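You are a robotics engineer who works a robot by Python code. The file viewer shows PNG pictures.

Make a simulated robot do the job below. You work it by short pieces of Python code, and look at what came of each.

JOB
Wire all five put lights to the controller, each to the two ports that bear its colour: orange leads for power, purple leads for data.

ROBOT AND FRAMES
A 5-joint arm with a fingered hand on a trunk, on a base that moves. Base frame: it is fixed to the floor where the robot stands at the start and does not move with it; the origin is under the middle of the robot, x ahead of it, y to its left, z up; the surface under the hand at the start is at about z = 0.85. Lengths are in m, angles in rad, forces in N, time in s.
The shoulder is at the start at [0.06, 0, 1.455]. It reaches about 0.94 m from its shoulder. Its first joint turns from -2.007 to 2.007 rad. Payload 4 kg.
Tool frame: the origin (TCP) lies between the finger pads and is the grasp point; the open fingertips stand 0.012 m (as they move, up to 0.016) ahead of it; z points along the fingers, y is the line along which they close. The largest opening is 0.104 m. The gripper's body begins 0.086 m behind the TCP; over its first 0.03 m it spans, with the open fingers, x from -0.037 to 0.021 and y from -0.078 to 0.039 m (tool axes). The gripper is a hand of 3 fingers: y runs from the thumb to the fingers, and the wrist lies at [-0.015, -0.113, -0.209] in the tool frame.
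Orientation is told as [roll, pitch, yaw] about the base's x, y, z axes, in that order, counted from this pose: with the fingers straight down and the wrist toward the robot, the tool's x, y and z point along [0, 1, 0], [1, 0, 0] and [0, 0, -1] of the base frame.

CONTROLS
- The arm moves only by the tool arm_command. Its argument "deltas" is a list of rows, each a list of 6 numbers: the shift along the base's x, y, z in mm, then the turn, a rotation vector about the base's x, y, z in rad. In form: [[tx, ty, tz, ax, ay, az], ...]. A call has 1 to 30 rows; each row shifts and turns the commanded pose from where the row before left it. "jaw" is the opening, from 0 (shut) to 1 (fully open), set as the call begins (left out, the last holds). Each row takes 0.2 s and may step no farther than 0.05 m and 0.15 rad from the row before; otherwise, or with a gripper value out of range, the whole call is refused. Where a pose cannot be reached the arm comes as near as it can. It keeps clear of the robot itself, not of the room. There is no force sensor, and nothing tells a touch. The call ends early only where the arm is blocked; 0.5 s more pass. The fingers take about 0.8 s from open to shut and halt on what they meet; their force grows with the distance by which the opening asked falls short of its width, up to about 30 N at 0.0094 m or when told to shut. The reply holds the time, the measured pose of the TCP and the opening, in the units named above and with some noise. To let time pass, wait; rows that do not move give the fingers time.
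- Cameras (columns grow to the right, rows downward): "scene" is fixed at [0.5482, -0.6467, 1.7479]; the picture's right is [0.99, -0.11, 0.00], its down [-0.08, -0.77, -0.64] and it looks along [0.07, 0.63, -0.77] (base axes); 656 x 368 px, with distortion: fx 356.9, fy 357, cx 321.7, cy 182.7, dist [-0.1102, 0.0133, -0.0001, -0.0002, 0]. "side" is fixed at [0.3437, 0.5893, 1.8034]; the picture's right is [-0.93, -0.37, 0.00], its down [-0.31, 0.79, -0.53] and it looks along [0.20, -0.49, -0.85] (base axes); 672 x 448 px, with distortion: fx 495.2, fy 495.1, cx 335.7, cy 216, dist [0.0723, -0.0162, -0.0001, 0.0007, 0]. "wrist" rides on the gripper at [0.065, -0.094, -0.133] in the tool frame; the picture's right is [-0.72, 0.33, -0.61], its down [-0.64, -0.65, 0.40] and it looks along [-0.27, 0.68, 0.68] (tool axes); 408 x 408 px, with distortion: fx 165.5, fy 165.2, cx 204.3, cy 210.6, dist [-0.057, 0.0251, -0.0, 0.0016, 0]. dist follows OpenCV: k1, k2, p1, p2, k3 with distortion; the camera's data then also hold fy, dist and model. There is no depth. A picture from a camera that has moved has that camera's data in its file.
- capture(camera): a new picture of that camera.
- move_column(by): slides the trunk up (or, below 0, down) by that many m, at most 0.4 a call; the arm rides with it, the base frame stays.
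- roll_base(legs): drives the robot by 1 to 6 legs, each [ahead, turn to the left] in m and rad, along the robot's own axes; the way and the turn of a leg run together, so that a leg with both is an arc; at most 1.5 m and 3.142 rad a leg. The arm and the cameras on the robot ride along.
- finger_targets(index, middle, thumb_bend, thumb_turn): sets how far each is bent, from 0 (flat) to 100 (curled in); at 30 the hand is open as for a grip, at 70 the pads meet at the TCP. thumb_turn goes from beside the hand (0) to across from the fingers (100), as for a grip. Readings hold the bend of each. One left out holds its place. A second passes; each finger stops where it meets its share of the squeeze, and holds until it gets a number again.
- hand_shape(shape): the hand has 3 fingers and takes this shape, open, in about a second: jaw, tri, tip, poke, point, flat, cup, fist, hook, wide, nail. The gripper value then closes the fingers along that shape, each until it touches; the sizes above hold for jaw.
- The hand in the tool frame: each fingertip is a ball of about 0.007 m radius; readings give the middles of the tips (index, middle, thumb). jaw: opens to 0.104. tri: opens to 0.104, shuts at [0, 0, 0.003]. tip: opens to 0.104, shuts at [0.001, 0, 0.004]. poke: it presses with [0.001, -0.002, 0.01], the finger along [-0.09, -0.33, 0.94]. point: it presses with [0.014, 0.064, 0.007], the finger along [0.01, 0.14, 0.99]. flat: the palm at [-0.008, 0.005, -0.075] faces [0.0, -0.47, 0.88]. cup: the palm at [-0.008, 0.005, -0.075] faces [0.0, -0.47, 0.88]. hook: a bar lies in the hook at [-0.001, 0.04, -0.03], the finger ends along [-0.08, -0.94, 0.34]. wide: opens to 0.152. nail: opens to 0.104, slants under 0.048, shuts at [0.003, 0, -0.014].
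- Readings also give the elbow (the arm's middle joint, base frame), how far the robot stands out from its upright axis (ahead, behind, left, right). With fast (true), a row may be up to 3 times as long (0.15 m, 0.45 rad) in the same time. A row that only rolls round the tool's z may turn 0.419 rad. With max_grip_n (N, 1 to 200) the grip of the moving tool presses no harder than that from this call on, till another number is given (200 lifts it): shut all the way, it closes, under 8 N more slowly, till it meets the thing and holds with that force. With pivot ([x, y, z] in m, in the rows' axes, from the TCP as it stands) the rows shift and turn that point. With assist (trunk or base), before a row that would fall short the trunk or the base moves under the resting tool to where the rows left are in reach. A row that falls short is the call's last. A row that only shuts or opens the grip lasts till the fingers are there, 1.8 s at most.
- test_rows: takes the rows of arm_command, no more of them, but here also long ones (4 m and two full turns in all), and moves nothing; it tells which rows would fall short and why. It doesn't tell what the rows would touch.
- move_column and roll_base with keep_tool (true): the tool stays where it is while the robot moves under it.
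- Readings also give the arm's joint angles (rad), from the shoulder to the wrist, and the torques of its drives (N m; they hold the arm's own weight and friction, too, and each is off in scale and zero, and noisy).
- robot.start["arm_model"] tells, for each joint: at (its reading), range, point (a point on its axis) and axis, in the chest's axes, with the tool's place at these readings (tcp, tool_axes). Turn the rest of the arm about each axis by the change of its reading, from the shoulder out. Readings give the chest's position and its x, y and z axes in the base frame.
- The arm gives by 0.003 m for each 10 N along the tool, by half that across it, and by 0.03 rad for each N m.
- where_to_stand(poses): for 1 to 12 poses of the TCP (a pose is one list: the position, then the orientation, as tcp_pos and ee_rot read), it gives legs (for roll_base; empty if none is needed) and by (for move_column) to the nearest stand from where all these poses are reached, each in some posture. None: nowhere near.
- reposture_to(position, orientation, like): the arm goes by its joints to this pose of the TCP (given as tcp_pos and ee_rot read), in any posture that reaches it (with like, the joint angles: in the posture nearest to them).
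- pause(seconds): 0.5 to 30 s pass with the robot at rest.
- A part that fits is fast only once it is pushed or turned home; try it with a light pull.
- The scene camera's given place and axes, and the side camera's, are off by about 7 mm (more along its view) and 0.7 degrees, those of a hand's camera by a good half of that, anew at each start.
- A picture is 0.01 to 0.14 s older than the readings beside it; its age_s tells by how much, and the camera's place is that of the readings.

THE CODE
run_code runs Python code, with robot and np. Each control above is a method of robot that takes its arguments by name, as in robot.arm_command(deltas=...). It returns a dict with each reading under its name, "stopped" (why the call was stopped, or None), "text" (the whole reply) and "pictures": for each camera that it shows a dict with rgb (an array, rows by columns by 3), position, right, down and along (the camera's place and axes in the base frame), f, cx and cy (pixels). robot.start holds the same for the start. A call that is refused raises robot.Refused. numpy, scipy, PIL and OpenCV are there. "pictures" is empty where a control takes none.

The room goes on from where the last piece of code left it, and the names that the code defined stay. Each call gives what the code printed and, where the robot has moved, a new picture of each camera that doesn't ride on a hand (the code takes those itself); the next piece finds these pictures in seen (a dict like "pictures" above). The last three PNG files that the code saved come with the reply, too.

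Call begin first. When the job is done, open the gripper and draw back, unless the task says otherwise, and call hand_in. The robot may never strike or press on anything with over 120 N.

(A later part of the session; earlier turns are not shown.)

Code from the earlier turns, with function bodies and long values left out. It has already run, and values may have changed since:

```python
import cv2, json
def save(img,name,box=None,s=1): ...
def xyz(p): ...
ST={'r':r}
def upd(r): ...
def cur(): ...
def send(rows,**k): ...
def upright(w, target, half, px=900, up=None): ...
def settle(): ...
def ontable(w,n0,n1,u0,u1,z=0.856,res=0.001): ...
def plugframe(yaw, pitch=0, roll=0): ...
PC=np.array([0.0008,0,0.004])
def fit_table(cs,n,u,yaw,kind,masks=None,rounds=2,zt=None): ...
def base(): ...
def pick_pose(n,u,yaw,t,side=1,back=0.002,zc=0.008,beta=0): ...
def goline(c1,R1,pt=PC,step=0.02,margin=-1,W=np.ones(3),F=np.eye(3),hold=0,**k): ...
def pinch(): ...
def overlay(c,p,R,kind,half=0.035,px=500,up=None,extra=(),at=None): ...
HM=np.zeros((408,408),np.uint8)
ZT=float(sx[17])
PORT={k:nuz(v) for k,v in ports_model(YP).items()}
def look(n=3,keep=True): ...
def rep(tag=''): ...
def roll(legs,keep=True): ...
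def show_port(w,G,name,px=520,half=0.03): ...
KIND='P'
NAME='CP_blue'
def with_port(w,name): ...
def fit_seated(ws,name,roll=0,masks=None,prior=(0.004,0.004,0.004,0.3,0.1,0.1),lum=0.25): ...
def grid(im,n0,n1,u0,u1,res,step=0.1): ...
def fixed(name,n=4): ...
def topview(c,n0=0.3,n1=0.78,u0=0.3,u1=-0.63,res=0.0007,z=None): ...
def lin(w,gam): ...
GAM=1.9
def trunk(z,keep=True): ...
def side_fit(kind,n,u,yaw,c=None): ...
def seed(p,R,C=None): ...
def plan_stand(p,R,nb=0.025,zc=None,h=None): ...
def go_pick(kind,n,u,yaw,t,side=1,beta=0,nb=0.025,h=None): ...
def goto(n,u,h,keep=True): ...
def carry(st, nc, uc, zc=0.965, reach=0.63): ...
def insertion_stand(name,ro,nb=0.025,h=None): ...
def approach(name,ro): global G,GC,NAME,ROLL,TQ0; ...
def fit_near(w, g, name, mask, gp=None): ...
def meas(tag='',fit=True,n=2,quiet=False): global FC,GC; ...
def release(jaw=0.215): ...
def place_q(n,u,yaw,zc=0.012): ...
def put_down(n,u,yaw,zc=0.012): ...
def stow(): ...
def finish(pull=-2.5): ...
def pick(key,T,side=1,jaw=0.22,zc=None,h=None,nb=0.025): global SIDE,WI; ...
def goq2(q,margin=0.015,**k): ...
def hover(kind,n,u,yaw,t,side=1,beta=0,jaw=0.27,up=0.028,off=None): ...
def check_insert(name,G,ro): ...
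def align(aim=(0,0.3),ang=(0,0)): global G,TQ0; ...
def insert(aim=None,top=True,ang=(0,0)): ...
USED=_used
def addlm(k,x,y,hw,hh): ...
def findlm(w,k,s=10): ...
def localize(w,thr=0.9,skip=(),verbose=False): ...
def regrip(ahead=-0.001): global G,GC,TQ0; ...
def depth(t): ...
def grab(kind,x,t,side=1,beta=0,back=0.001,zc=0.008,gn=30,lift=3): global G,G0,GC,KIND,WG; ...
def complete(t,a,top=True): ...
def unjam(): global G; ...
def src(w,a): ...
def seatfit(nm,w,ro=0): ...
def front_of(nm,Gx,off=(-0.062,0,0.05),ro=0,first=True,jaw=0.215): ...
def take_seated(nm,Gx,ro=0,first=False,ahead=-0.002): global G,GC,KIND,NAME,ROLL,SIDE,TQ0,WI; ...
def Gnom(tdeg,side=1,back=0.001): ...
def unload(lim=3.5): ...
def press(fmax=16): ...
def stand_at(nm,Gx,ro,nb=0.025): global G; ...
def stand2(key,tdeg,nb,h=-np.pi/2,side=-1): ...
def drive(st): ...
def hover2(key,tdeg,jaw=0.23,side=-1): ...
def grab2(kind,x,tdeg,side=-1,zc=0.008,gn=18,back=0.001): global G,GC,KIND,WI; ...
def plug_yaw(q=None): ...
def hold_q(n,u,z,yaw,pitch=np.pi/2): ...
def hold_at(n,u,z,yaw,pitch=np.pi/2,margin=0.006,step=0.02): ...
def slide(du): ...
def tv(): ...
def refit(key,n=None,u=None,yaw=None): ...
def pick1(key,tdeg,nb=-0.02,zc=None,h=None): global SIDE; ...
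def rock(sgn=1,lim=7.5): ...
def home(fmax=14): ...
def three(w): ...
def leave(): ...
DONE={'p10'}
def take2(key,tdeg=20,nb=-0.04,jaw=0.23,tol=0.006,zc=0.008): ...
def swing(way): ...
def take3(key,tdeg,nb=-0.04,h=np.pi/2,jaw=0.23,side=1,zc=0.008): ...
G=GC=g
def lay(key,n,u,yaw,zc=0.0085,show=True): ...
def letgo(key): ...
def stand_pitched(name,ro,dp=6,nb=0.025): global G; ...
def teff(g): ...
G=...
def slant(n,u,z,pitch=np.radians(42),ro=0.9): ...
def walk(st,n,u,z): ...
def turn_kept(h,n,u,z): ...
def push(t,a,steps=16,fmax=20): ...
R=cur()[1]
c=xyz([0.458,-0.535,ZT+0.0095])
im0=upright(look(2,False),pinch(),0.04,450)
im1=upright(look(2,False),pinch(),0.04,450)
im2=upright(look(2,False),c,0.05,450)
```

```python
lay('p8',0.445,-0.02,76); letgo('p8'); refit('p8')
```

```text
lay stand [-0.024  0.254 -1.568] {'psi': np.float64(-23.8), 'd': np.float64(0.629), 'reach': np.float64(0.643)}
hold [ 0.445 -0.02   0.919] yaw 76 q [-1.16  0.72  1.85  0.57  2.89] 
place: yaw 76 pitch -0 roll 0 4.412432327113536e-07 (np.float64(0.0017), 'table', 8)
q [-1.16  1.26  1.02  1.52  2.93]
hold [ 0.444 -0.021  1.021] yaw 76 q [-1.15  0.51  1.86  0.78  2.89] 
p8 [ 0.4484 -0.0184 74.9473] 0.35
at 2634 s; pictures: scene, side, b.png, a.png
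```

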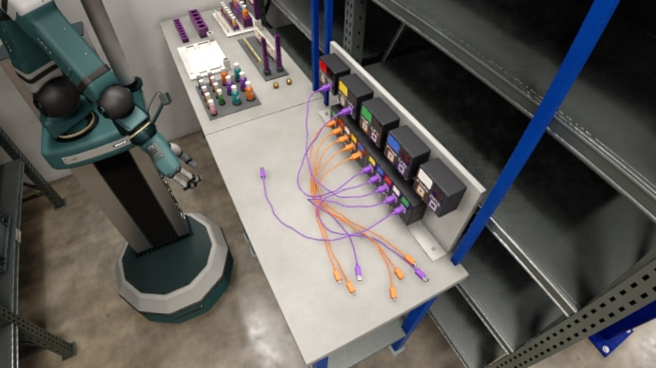

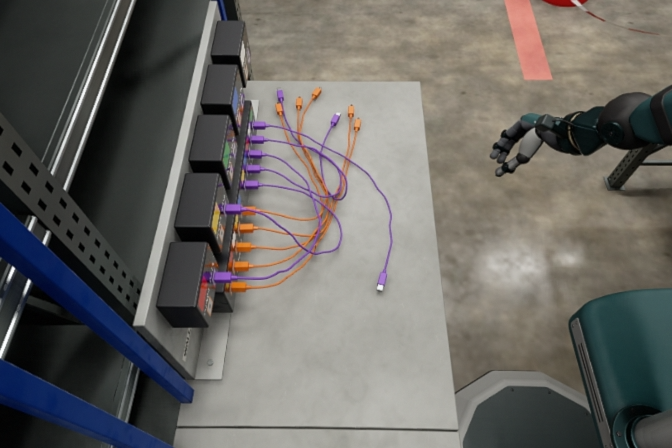

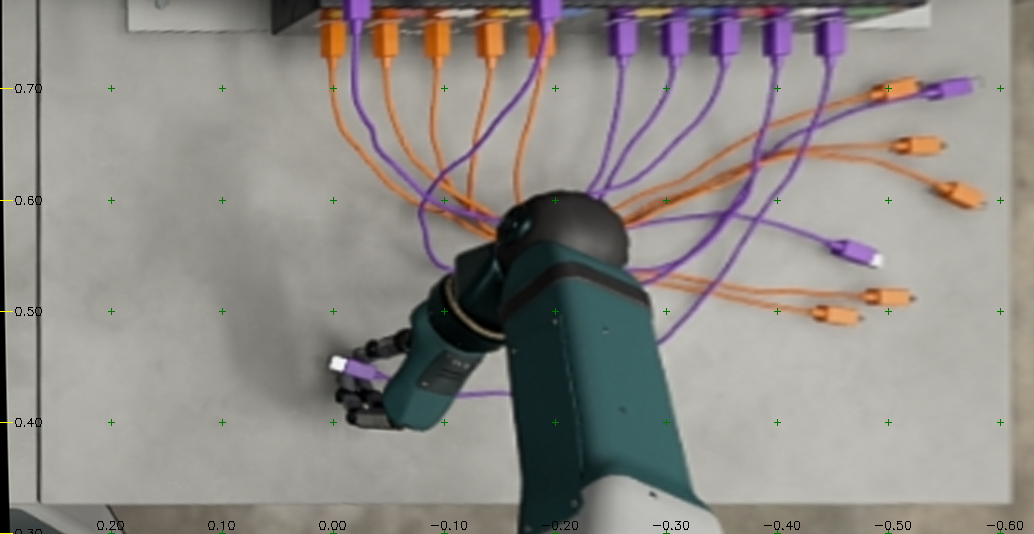

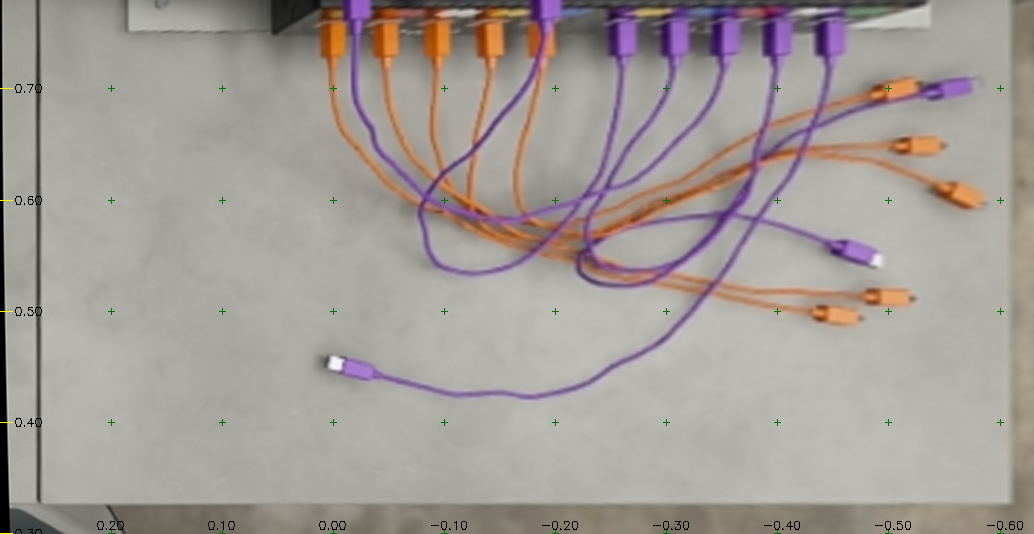

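```python
def shape(s,jaw):
    stow(); upd(robot.hand_shape(shape=s)); send([[0]*6]*3,jaw=jaw)
shape('tip',0.22)
pick1('p8',57,nb=-0.03,zc=0.0074); print(teff(G))
st,info=stand_pitched('LD_green',0,3)
```

```text
[-0.03  -0.371  0.45 ] {'psi': np.float64(33.0), 'd': np.float64(0.317), 'reach': np.float64(0.401)}
base [-0.032 -0.371  0.447]
stand [-0.03  -0.371  0.45 ] {'psi': np.float64(33.0), 'd': np.float64(0.317), 'reach': np.float64(0.401)}
base [-0.032 -0.371  0.447]
hover fit [ 0.4496 -0.0199] 75.9 0.32
down [0.2 1.2 0.5] dtq [-0.4  0.1  0.3  0.5 -0.1] rot err [-0.2 -0.4 -0.6]
closed pinch [ 0.4505 -0.0194  0.8585] w 0.0122 tips [0.0009, 0.0129, 0.0039] [0.0012, -0.0111, 0.0032] tq [  0.1  -18.73  -1.15  -1.1    0.11]
closed fit [ 3.3 -0.5] 1.5 0.4
G0 vs pinch [-0.3 -2.1 -2.1]
lifted pinch [ 0.4492 -0.0198  0.8885] w 0.0122 tips [0.0009, 0.0129, 0.0039] [0.0012, -0.0111, 0.0032] tq [ -0.09 -17.87  -0.98  -1.05   0.15]
lift fit [ 0.1 -0.  -0.   1.7 -0.5 -0. ] 0.48
(np.float64(56.42515171583205), np.float64(-3.0219591049912857))
insert stand [ 0.025  0.436 -0.45 ] {'psi': np.float64(-46.1), 'd': np.float64(0.673), 'reach': np.float64(0.675)} (np.float64(0.0159), 'lights', 10)
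at 2664 s; pictures: scene, side, a.png
```

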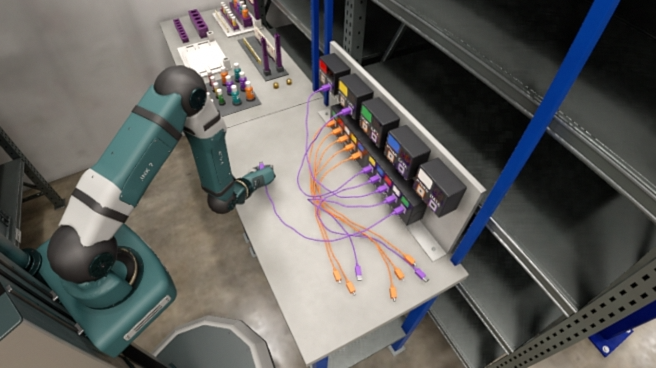

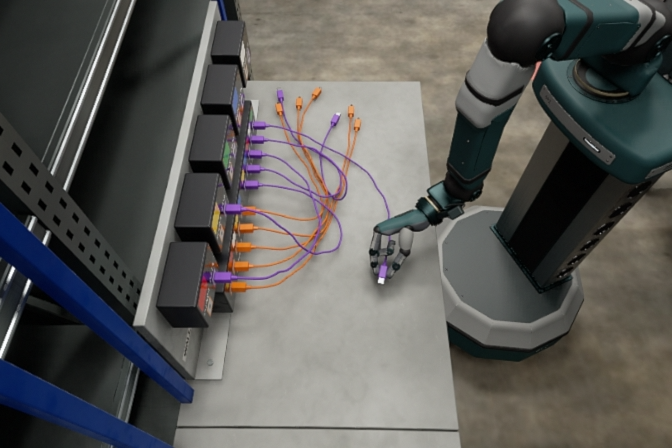

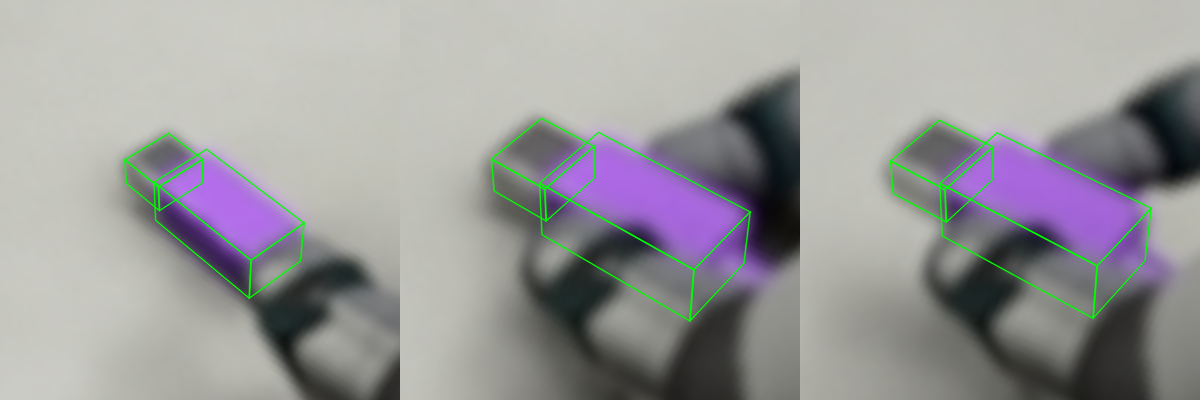

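```python
def to_light(name,ro,du,nc=0.45,uc=None,zc=1.05):
    st=(0.029,PORT[name][1]+du,-0.35); uc=st[1]-0.49 if uc is None else uc
    goline(pinch()+xyz([0,0,0.07]),cur()[1])
    carry(st,nc,uc,zc=zc); approach(name,ro); check_insert(name,G,ro)
    w,t,a=meas('far'); print(np.round(teff(GC),1))
    c=fixed('side',2); c2=fixed('scene',2); tg=xyz(PORT[name]-[0.12,0,0.08])
    save(np.hstack([show_port(w,GC,NAME,450,0.04),upright(c,tg,0.25,450),upright(c2,tg,0.25,450)]),'a.png')
to_light('LD_green',0,0.60)
```

```text
carry -0.092 -0.092 -0.092
base [ 0.028  0.397 -0.362] t 2733.6
final q [ 0.4068  1.188   0.9176 -0.1039  1.1642] err 0.0 [ 0.2 -0.2  0.9] clear (np.float64(0.0472), 'lights', 7) cam n [ 0.6614 -0.0941  1.1809]
far tip [-21.6, -0.2, 3.1] ang [-2.7, 7.4, -0.6] F [-1.5, 1.9, 0.8] fit [1.5, 0.2, -0.2, -0.3, -7.7, -2.3] 0.35 np 10 0.09
[48.8 -1. ]
at 2741 s; pictures: scene, side, a.png
```

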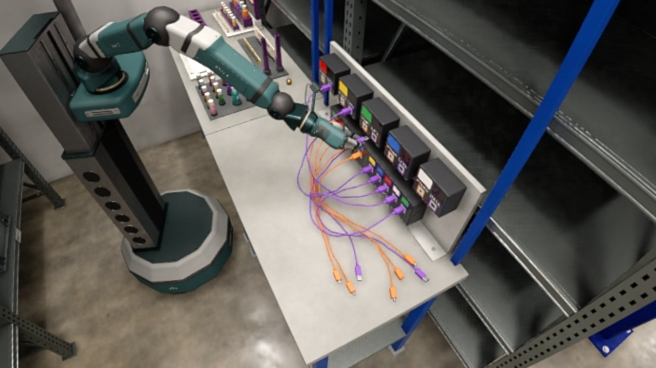

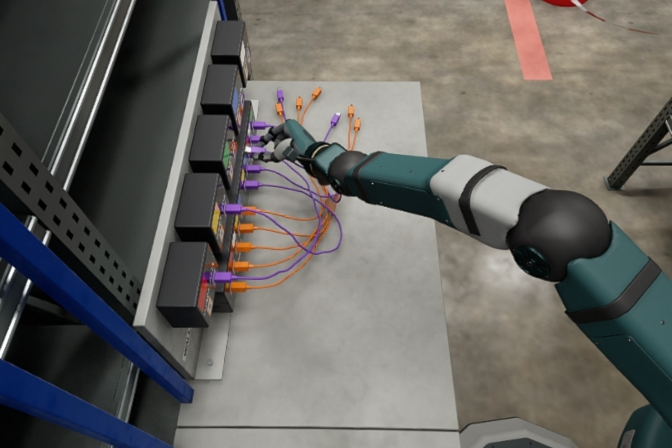

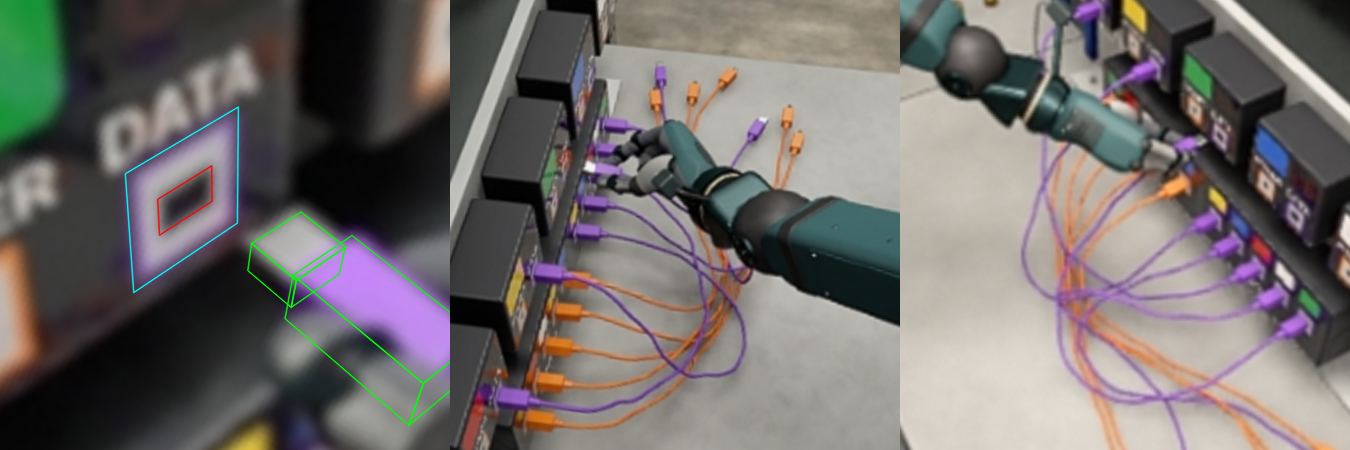

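```python
def plug_in(key):
    w,t,a=align((-0.7,-0.6),(-1.2,-1.4)) if KIND=='D' else align((0,0.3),(0,0))
    st_,w,t,a=push(t,a); print(st_)
    if st_=='stuck' and KIND=='D' and t[0]>4 and max(abs(a[0]),abs(a[1]))<7: st_,w,t,a=rock(1,6.5); print(st_)
    save(three(w),'c.png')
    if st_=='in' and home(15): leave(); DONE.add(key); return True
    return False
print(plug_in('p8'))
```

```text
8mm tip [-8.8, -1.5, -0.3] ang [-1.2, -1.3, -0.5] F [-2.7, 2.6, 1.8] fit [-0.1, -0.0, -0.0, -0.9, 0.2, -1.7] 0.34 np 9 0.11
4mm tip [-4.1, -0.3, -0.7] ang [-0.3, -0.5, 0.0] F [-1.3, 1.8, 1.6] fit [-0.3, 0.0, -0.0, -0.5, -0.5, -1.1] 0.34 np 9 0.14
clear (np.float64(0.061), 'lights', 5)
push tip [-2.7, 0.0, -0.8] ang [-0.5, -0.6, -0.3] F [0.6, -0.5, -0.8] fit [-0.1, 0.0, 0.1, -0.3, 0.1, -0.2] 0.41 np 9 0.1
push tip [-0.8, -0.6, -0.9] ang [-0.9, -0.4, 0.2] F [-0.0, 1.1, 0.2] fit [-0.1, -0.1, 0.1, 0.1, -0.1, -0.6] 0.39 np 5 0.07
push tip [-0.2, -1.4, -1.1] ang [-0.9, -2.8, -0.1] F [1.7, 0.1, -0.5] fit [-0.4, -0.6, 0.5, -0.3, 2.4, -0.8] 0.43 np 8 0.09
push tip [0.8, -1.2, -0.5] ang [-2.3, -0.9, 0.9] F [3.9, -0.8, -0.8] fit [-0.9, -0.3, 0.2, 0.7, 0.5, -2.2] 0.45 np 4 0.07
push tip [1.9, -1.4, -0.5] ang [-1.9, -1.2, 0.8] F [6.4, -1.1, -0.9] fit [-1.1, -0.3, 0.2, 0.6, 0.8, -1.9] 0.44 np 5 0.1
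push tip [3.8, -0.9, -0.2] ang [-1.5, -1.6, 0.9] F [4.6, 0.4, 0.3] fit [-1.0, -0.3, 0.1, 0.7, 1.2, -1.5] 0.42 np 4 0.16
push tip [4.8, -1.1, -0.5] ang [-1.2, -1.2, 1.0] F [6.9, 0.3, -1.0] fit [-1.4, -0.4, 0.2, 0.7, 0.9, -1.3] 0.49 np 4 0.06
push tip [5.5, -1.3, -1.1] ang [0.1, -3.8, 0.4] F [9.0, 1.6, -0.4] fit [-2.3, -0.3, 0.2, 0.1, 3.6, 0.1] 0.45 np 3 0.08
push tip [5.8, -0.8, -0.4] ang [0.2, -3.1, 0.2] F [10.7, 3.7, -0.2] fit [-2.6, -0.4, 0.2, -0.1, 2.7, 0.0] 0.44 np 4 0.09
push tip [8.9, -0.6, -0.3] ang [0.9, -2.4, 0.6] F [10.0, 1.7, -0.7] fit [-2.3, -0.3, 0.2, 0.2, 2.0, 0.6] 0.38 np 3 0.09
in
press tip [9.8, -0.7, -0.5] ang [1.2, -1.2, 0.6] F [11.2, 1.7, 0.3] fit [-2.9, -0.3, 0.1, 0.2, 0.8, 0.9] 0.36 np 3 0.12
press tip [9.6, -0.8, -0.2] ang [0.9, -1.6, 0.5] F [13.7, 1.5, 1.0] fit [-3.2, -0.3, 0.0, 0.1, 1.2, 0.6] 0.40 np 4 0.16
press tip [9.6, -0.4, -0.1] ang [1.1, -1.6, 0.7] F [17.8, -0.4, 0.1] fit [-3.8, -0.2, -0.1, -0.0, 1.4, 0.8] 0.40 np 3 0.07
pulled [-3.3  1.4 -0.8] tip [ 9.6 -0.6 -0.3] held
pressed [11.7  1.4 -1.7] [ 9.3 -0.1  0.4] [ 1.2 -0.9  0.4]
unloaded [ 3.3  2.3 -1.5]
seated LD_green [-1.3 -0.4 -0.  -2.5  1.1  1.6] 0.48
True
at 2779 s; pictures: scene, side, c.png, a.png, b.png
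```

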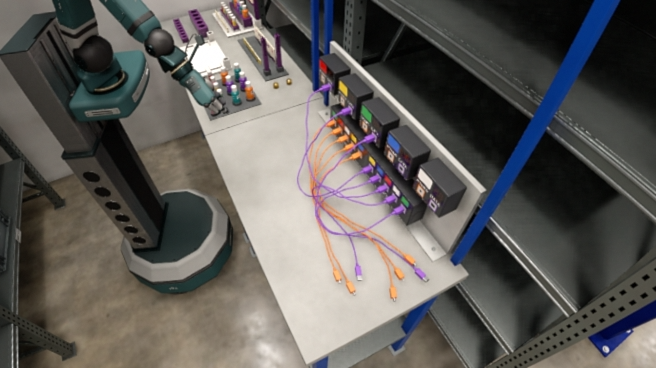

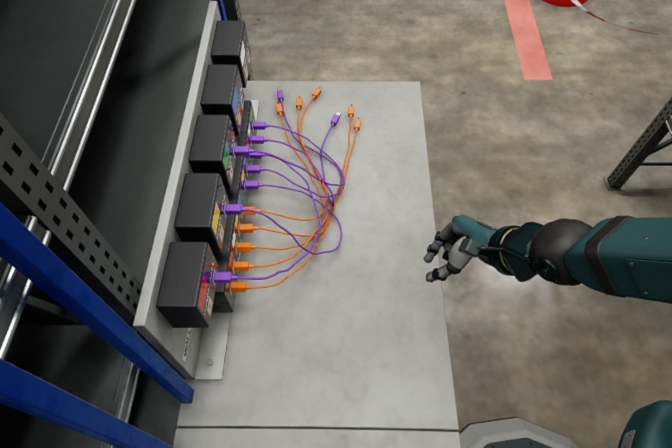

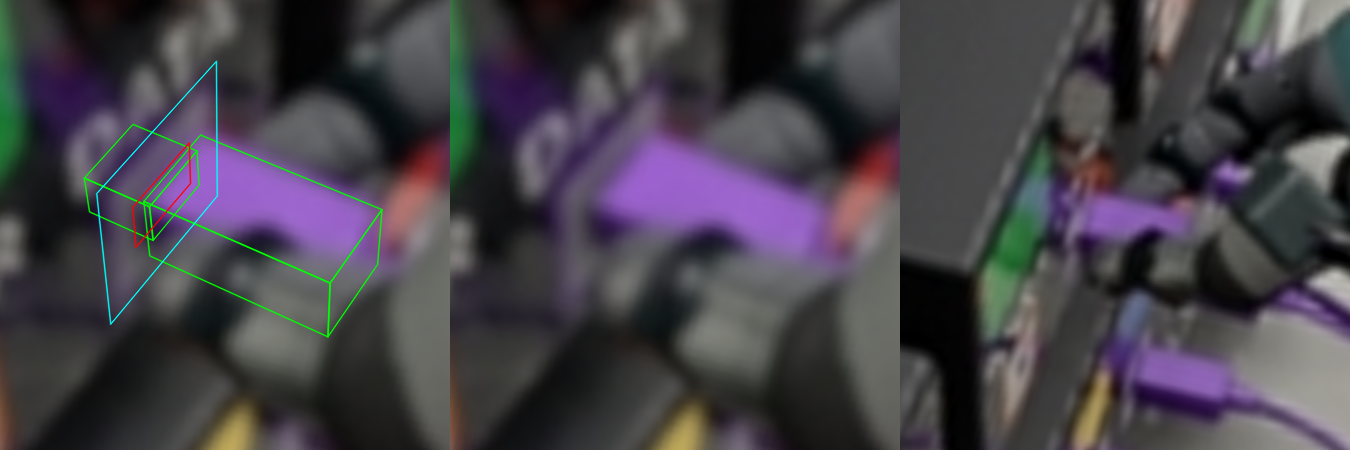

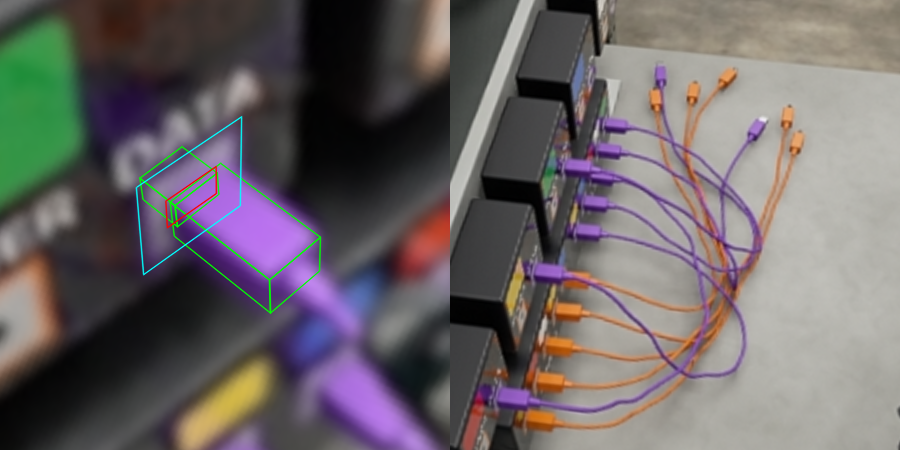

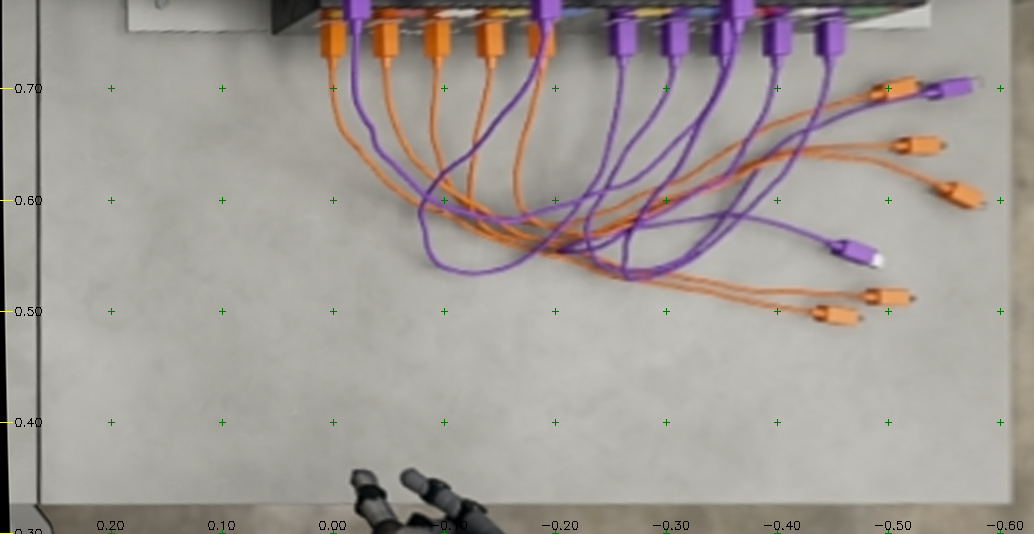

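```python
print(DONE,sorted(USED),ST['r']['clock'])
shape('jaw',0.23); refit('o7'); refit('o6')
st,info=stand2('o7',6,-0.06); drive(st)
x,e,w,im0=hover2('o7',6,0.23)
save(np.hstack([im0,cv2.resize(np.asarray(w['rgb'],np.float32),(450,450))]),'a.png')
save(grid(ontable(w,0.46,0.58,-0.36,-0.54,z=ZT+0.002,res=0.0002),0.46,0.58,-0.36,-0.54,0.0002),'b.png')
```

```text
{'p9', 'p8', 'p10'} ['CD_blue', 'CD_green', 'CD_red', 'CD_white', 'CD_yellow', 'CP_blue', 'CP_green', 'CP_red', 'CP_white', 'CP_yellow', 'LD_green', 'LD_red', 'LD_yellow'] 2779.1
o7 [  0.4964  -0.4497 -98.8669] 0.44
o6 [  0.5128  -0.4965 -92.2666] 0.46
stand [-0.06  -0.229 -1.571] {'psi': np.float64(-16.8), 'd': np.float64(0.465), 'reach': np.float64(0.485)} (np.float64(-0.0004), 'table', 8)
base [-0.059 -0.226 -1.57 ]
hover fit [ 0.4955 -0.4497] -99.7 0.68
at 2802 s; pictures: scene, side, a.png, b.png
```

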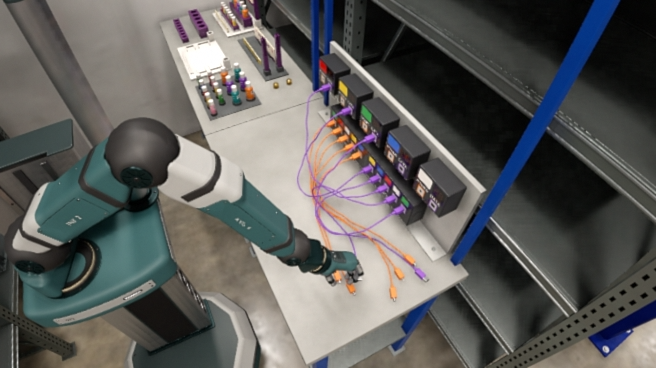

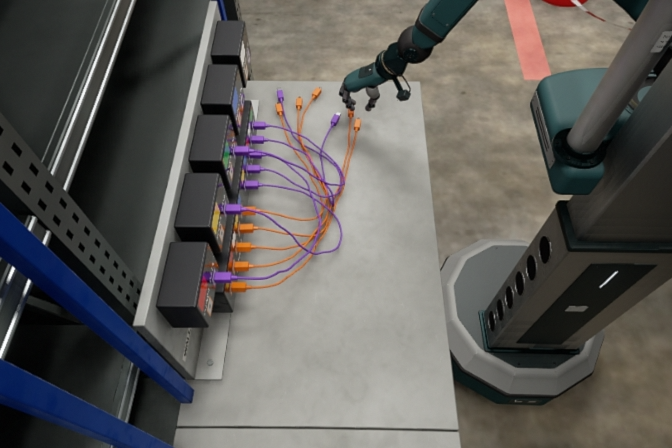

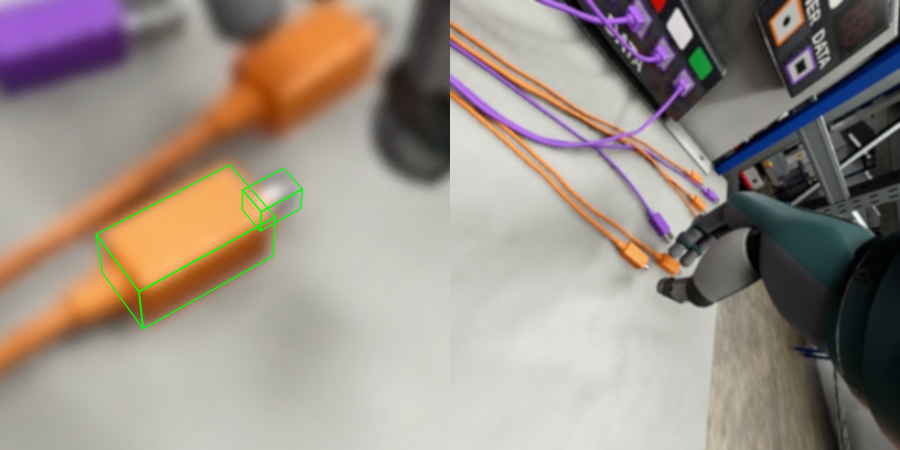

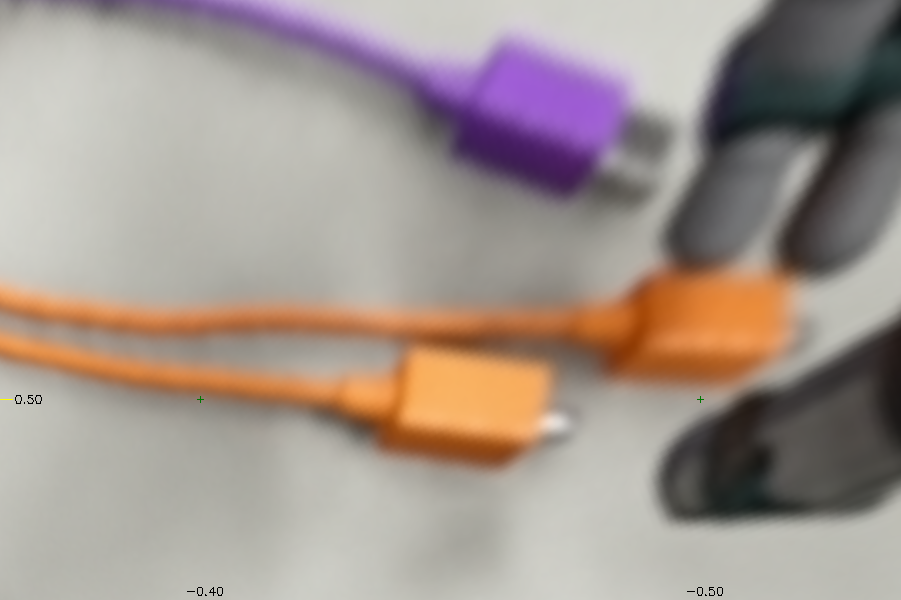

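```python
def shove(kind,x,tdeg,dn,du=0.0,side=-1,jaw=0.23):
    t=np.radians(tdeg); p,R=pick_pose(*x,t,side,back=0.001,zc=0.0118); c=p+R@PC
    goline(c+[0,0,0.02],R); goline(c+[0,0,0.005],R,step=0.007); goline(c,R,step=0.003); settle()
    send([[0]*6]*3,jaw=0.0,max_grip_n=5); rep('light')
    goline(c+xyz([dn,du,0]),R,step=0.005); send([[0]*6]*4,jaw=jaw); rep('opened')
    F=plugframe(x[2]); goline(c+xyz([dn,du,0.016])+0.03*F[:,0]*(-side),R,step=0.012); w=look()
    x2,e=fit_table([lin(w,GAM)],x[0]+dn,x[1]+du,x[2],kind,masks=[HM.astype(np.float32)],rounds=3); print('fit',x2[:2],np.degrees(x2[2]).round(1),round(e,2))
    return x2,e,overlay(w,xyz([x2[0],x2[1],ZT+0.006]),plugframe(x2[2]),kind,0.04,450)
x2,e,im0=shove('P',x,6,-0.02,0.004); save(im0,'a.png')
assert e<0.8 and x2[0]<x[0]-0.012
im1=grab2('P',x2,6,zc=0.0082); print(ST['r']['fingertips'])
save(np.hstack([im0,im1,upright(fixed('side',2),pinch(),0.08,450)]),'a.png')
```

```text
light pinch [ 0.4958 -0.448   0.863 ] w 0.0076 tips [0.0071, 0.0103, 0.0046] [0.0001, -0.0156, 0.0026] tq [ -0.2  -19.23  -3.87  -0.51   0.16]
opened pinch [ 0.478  -0.4444  0.8621] w 0.0234 tips [0.0058, 0.019, 0.0045] [-0.0002, -0.0197, 0.0027] tq [ -0.11 -18.94  -3.39  -0.74   0.17]
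fit [ 0.4767 -0.4451] -102.2 0.63
down [1.1 0.1 2. ] dtq [ 1.1  3.6  1.5  0.7 -0.1] rot err [ 1.  -0.6  0.9]
closed pinch [ 0.4768 -0.4461  0.8598] w 0.0095 tips [0.0058, 0.0125, 0.0043] [-0.0001, -0.0125, 0.0031] tq [ -0.35 -17.68  -2.77  -0.29   0.11]
lifted pinch [ 0.477  -0.4457  0.8859] w 0.0094 tips [0.0058, 0.0125, 0.0043] [-0.0001, -0.0125, 0.0031] tq [ -0.09 -18.42  -4.11  -0.75   0.18]
[[0.0058, 0.0125, 0.0043], [-0.0107, 0.013, 0.005], [-0.0001, -0.0125, 0.0031]]
at 2819 s; pictures: scene, side, a.png
```

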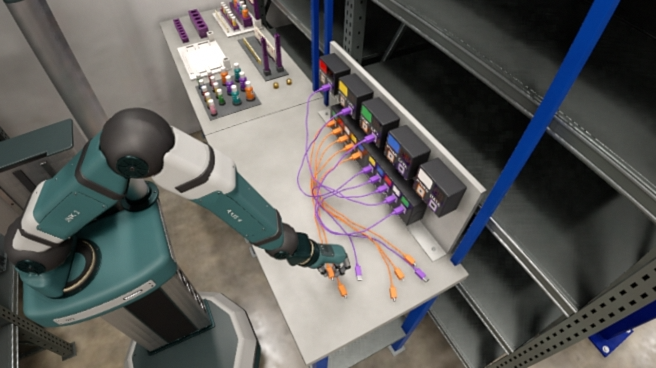

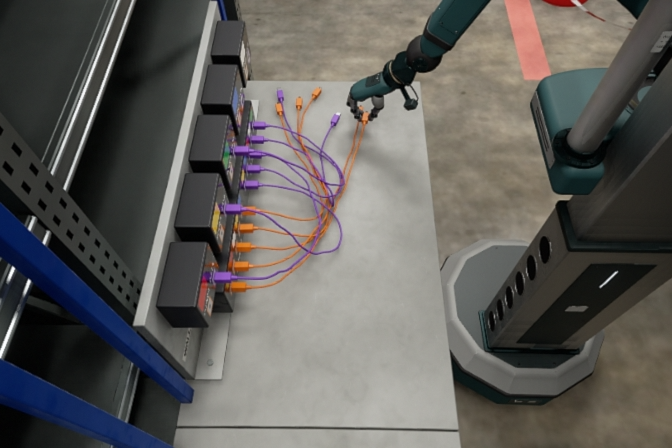

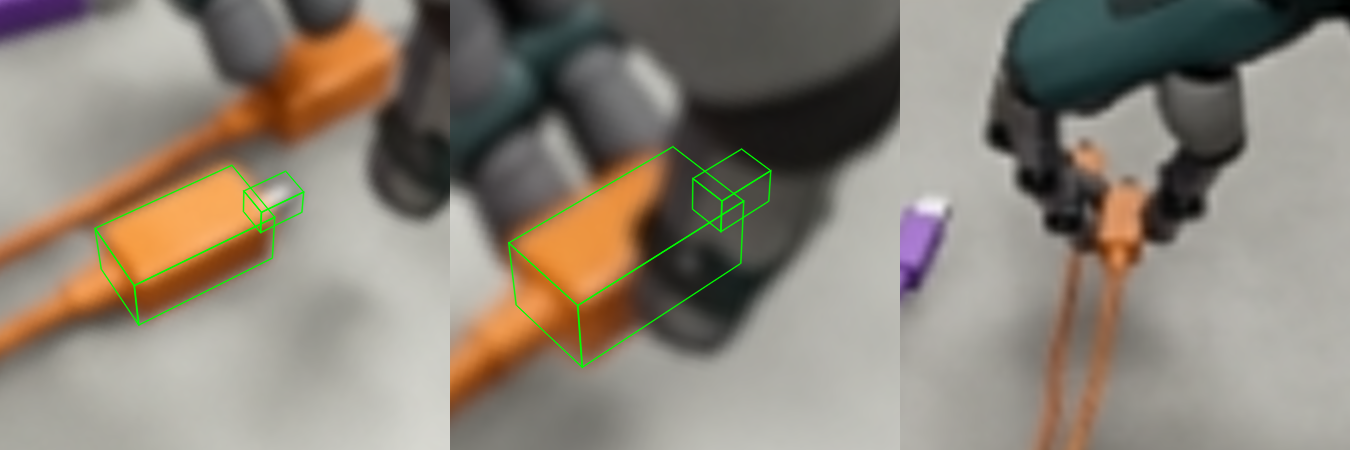

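```python
swing([(0.43,-0.385,0.915,-118),(0.35,-0.27,0.925,-145),(0.29,-0.13,0.94,-180),(0.28,0.01,0.95,-215),(0.32,0.125,0.95,-250),(0.385,0.19,0.93,-272)])
```

```text
base [-0.059 -0.167 -1.57 ] pinch [ 0.477 -0.386  0.887] 
hold [ 0.43  -0.386  0.915] yaw -118 q [-1.22  0.88  1.54  0.72  0.08] 
base [-0.059 -0.053 -1.569] pinch [ 0.43  -0.269  0.916] 
hold [ 0.349 -0.27   0.925] yaw -145 q [-1.13  0.69  1.9   0.55  0.45] 
base [-0.059  0.09  -1.569] pinch [ 0.349 -0.129  0.925] 
hold [ 0.29  -0.131  0.94 ] yaw -180 q [-1.03  0.52  2.17  0.44  0.97] 
base [-0.058  0.229 -1.572] pinch [0.29  0.009 0.94 ] 
hold [0.28  0.01  0.951] yaw 145 q [-1.03  0.44  2.29  0.41  1.58] 
base [-0.058  0.345 -1.571] pinch [0.279 0.125 0.95 ] 
hold [0.32  0.127 0.95 ] yaw 110 q [-1.13  0.47  2.23  0.44  2.29] 
base [-0.058  0.409 -1.571] pinch [0.319 0.19  0.95 ] 
hold [0.385 0.19  0.93 ] yaw 88 q [-1.23  0.62  2.02  0.5   2.77]
at 2840 s; pictures: scene, side, b.png
```

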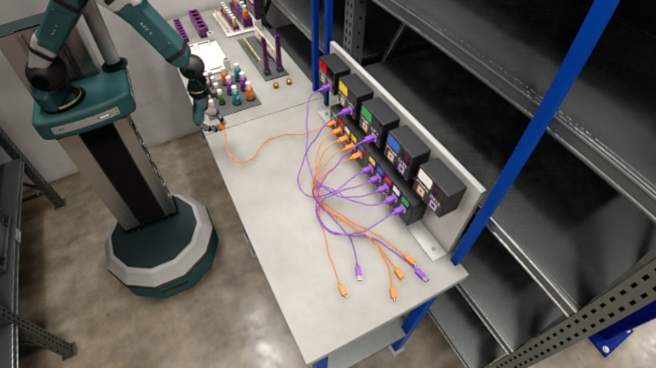

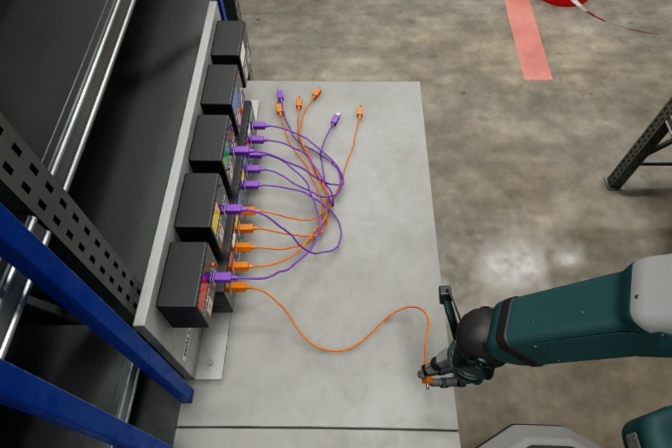

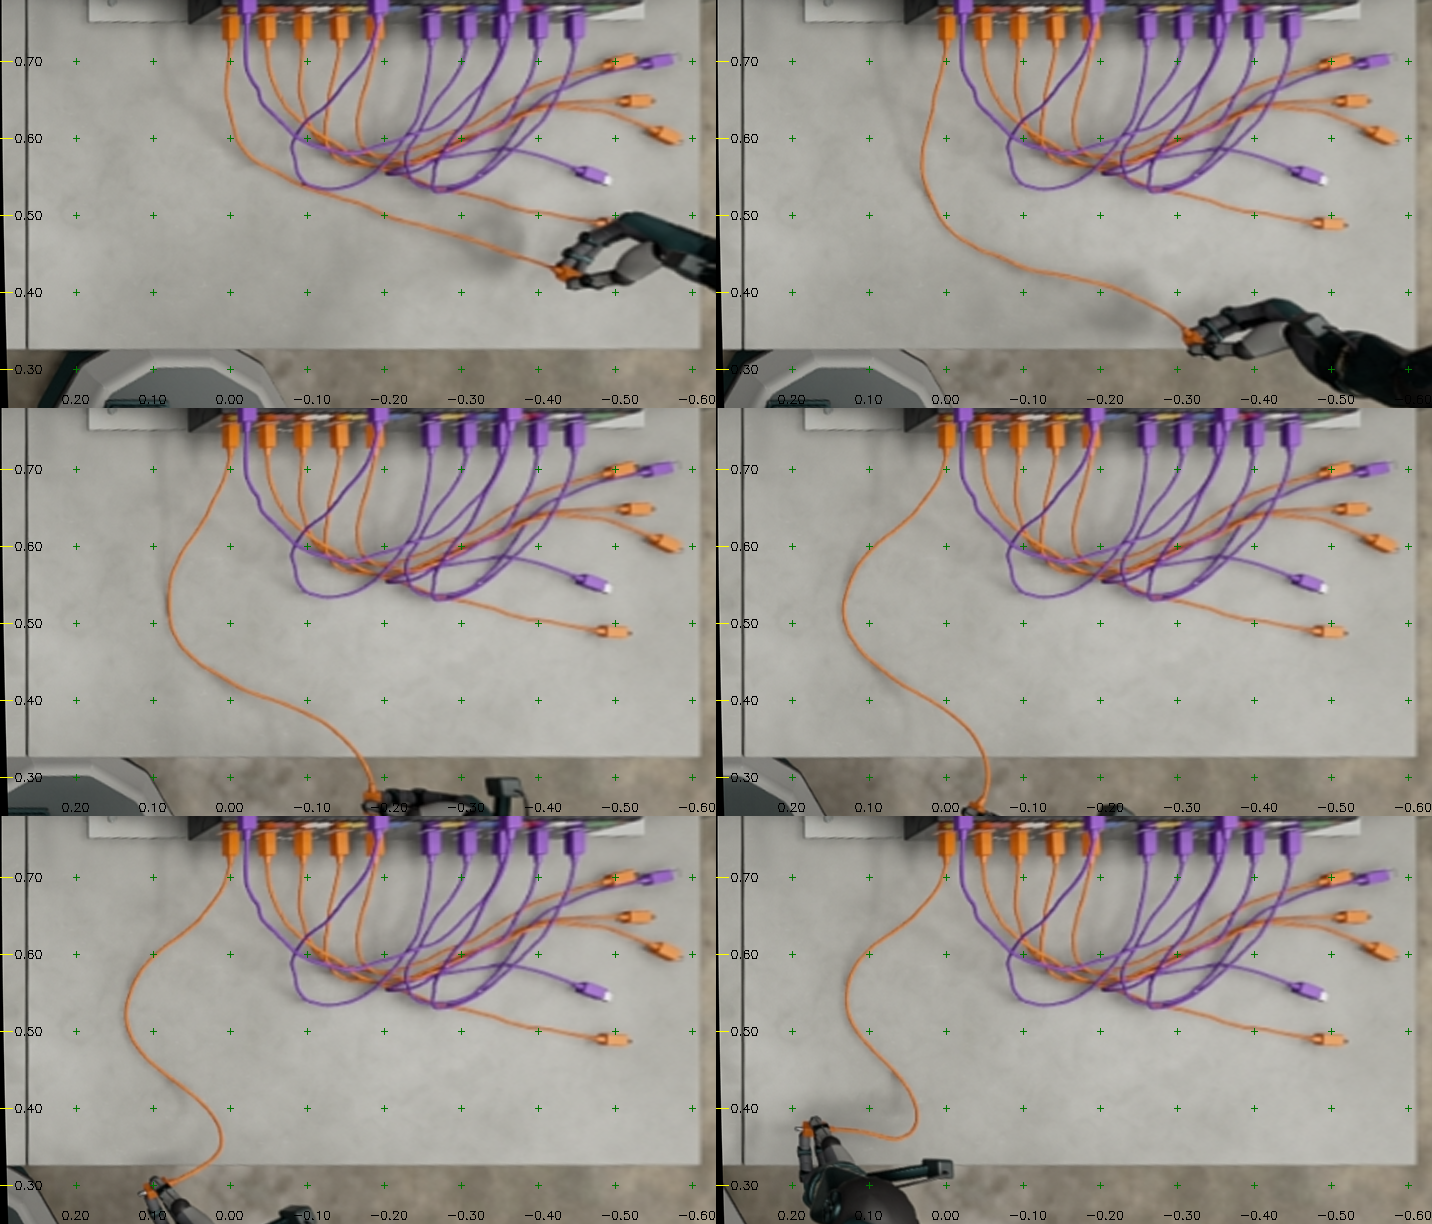

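```python
ims_=[]
hold_at(0.30,0.235,0.98,-255); slide(0.05); hold_at(0.265,0.285,0.98,-250); ims_.append(tv())
hold_at(0.30,0.29,0.98,-275); ims_.append(tv())
hold_at(0.37,0.26,0.97,-285); ims_.append(tv())
hold_at(0.42,0.205,0.93,-286); ims_.append(tv())
save(np.vstack([np.hstack(ims_[:2]),np.hstack(ims_[2:])]),'b.png')
```

```text
hold [0.301 0.234 0.98 ] yaw 105 q [-1.23  0.32  2.35  0.46  2.48] 
base [-0.056  0.457 -1.572] pinch [0.3   0.284 0.98 ] 
hold [0.263 0.284 0.979] yaw 110 q [-1.18  0.26  2.46  0.42  2.35] 
hold [0.302 0.292 0.981] yaw 85 q [-1.3   0.32  2.35  0.48  2.89] 
hold [0.37  0.26  0.971] yaw 80 q [-1.28  0.48  2.1   0.55  2.97] 
hold [0.42  0.204 0.929] yaw 75 q [-1.2   0.7   1.85  0.59  2.97]
at 2849 s; pictures: scene, side, b.png
```

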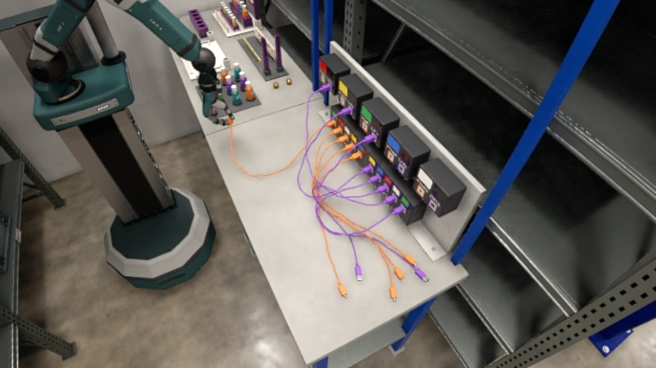

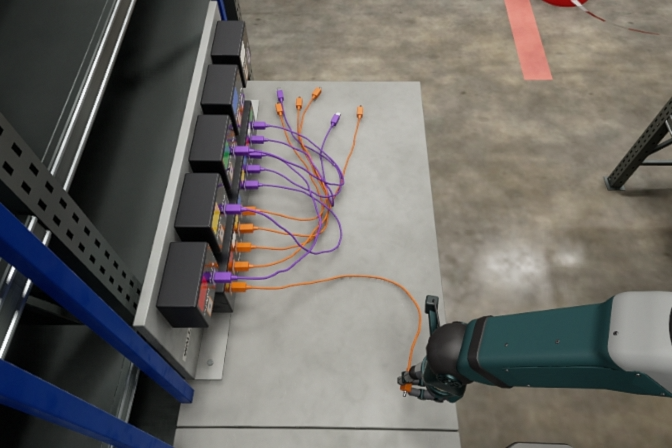

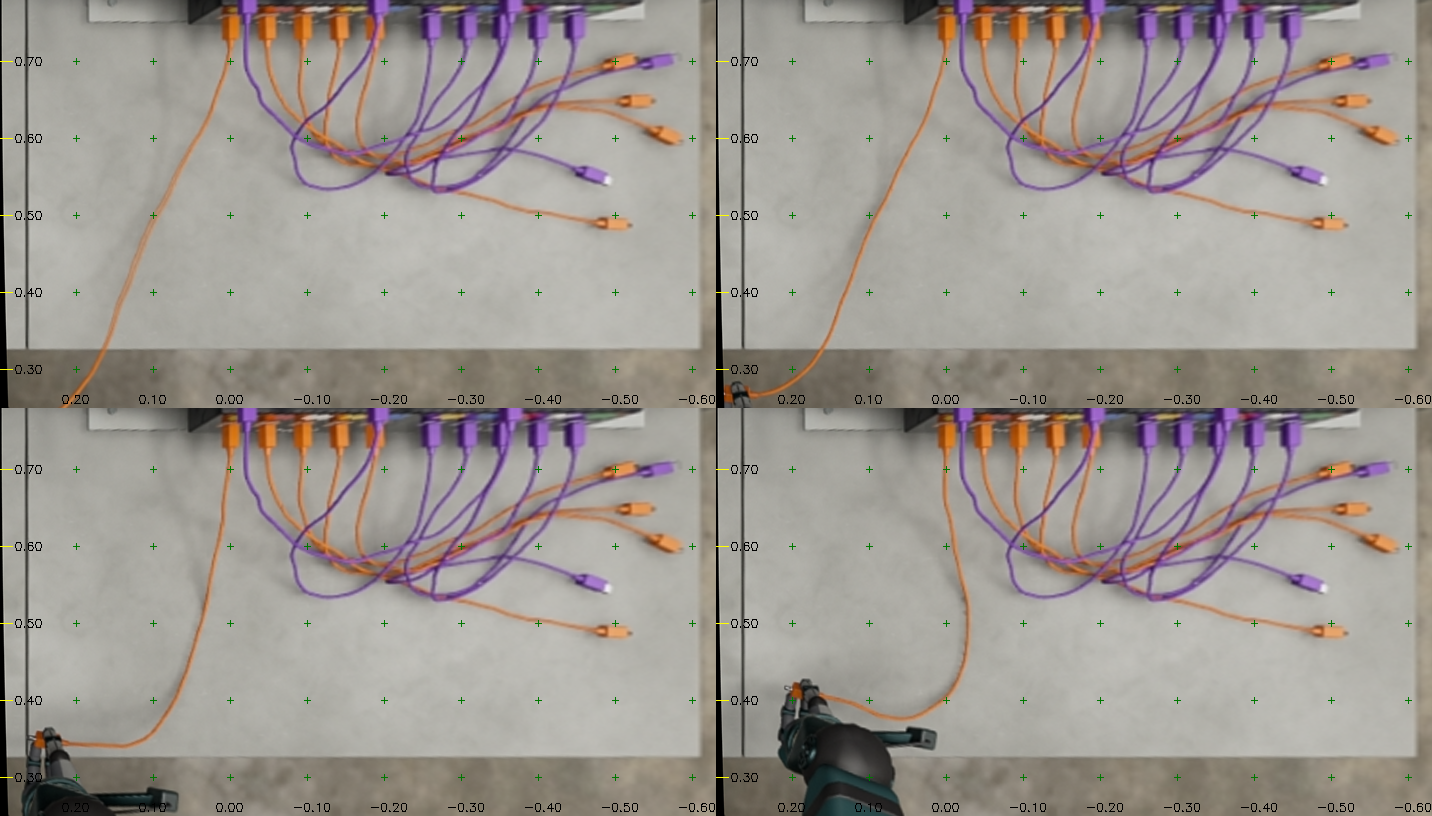

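```python
lay('o7',0.44,0.2,72,zc=0.009); letgo('o7'); refit('o7')
```

```text
lay stand [-0.058  0.487 -1.572] {'psi': np.float64(-23.5), 'd': np.float64(0.661), 'reach': np.float64(0.674)}
hold [0.44  0.201 0.921] yaw 73 q [-1.16  0.78  1.72  0.64  2.97] 
place: yaw 72 pitch 0 roll -0 5.237384889580244e-06 (np.float64(0.0031), 'table', 8)
q [-1.16  1.39  0.73  1.67  3.  ]
hold [0.44  0.199 1.021] yaw 73 q [-1.16  0.59  1.72  0.84  2.97] 
o7 [ 0.4386  0.2021 67.7294] 0.37
at 2869 s; pictures: scene, side, b.png, a.png
```

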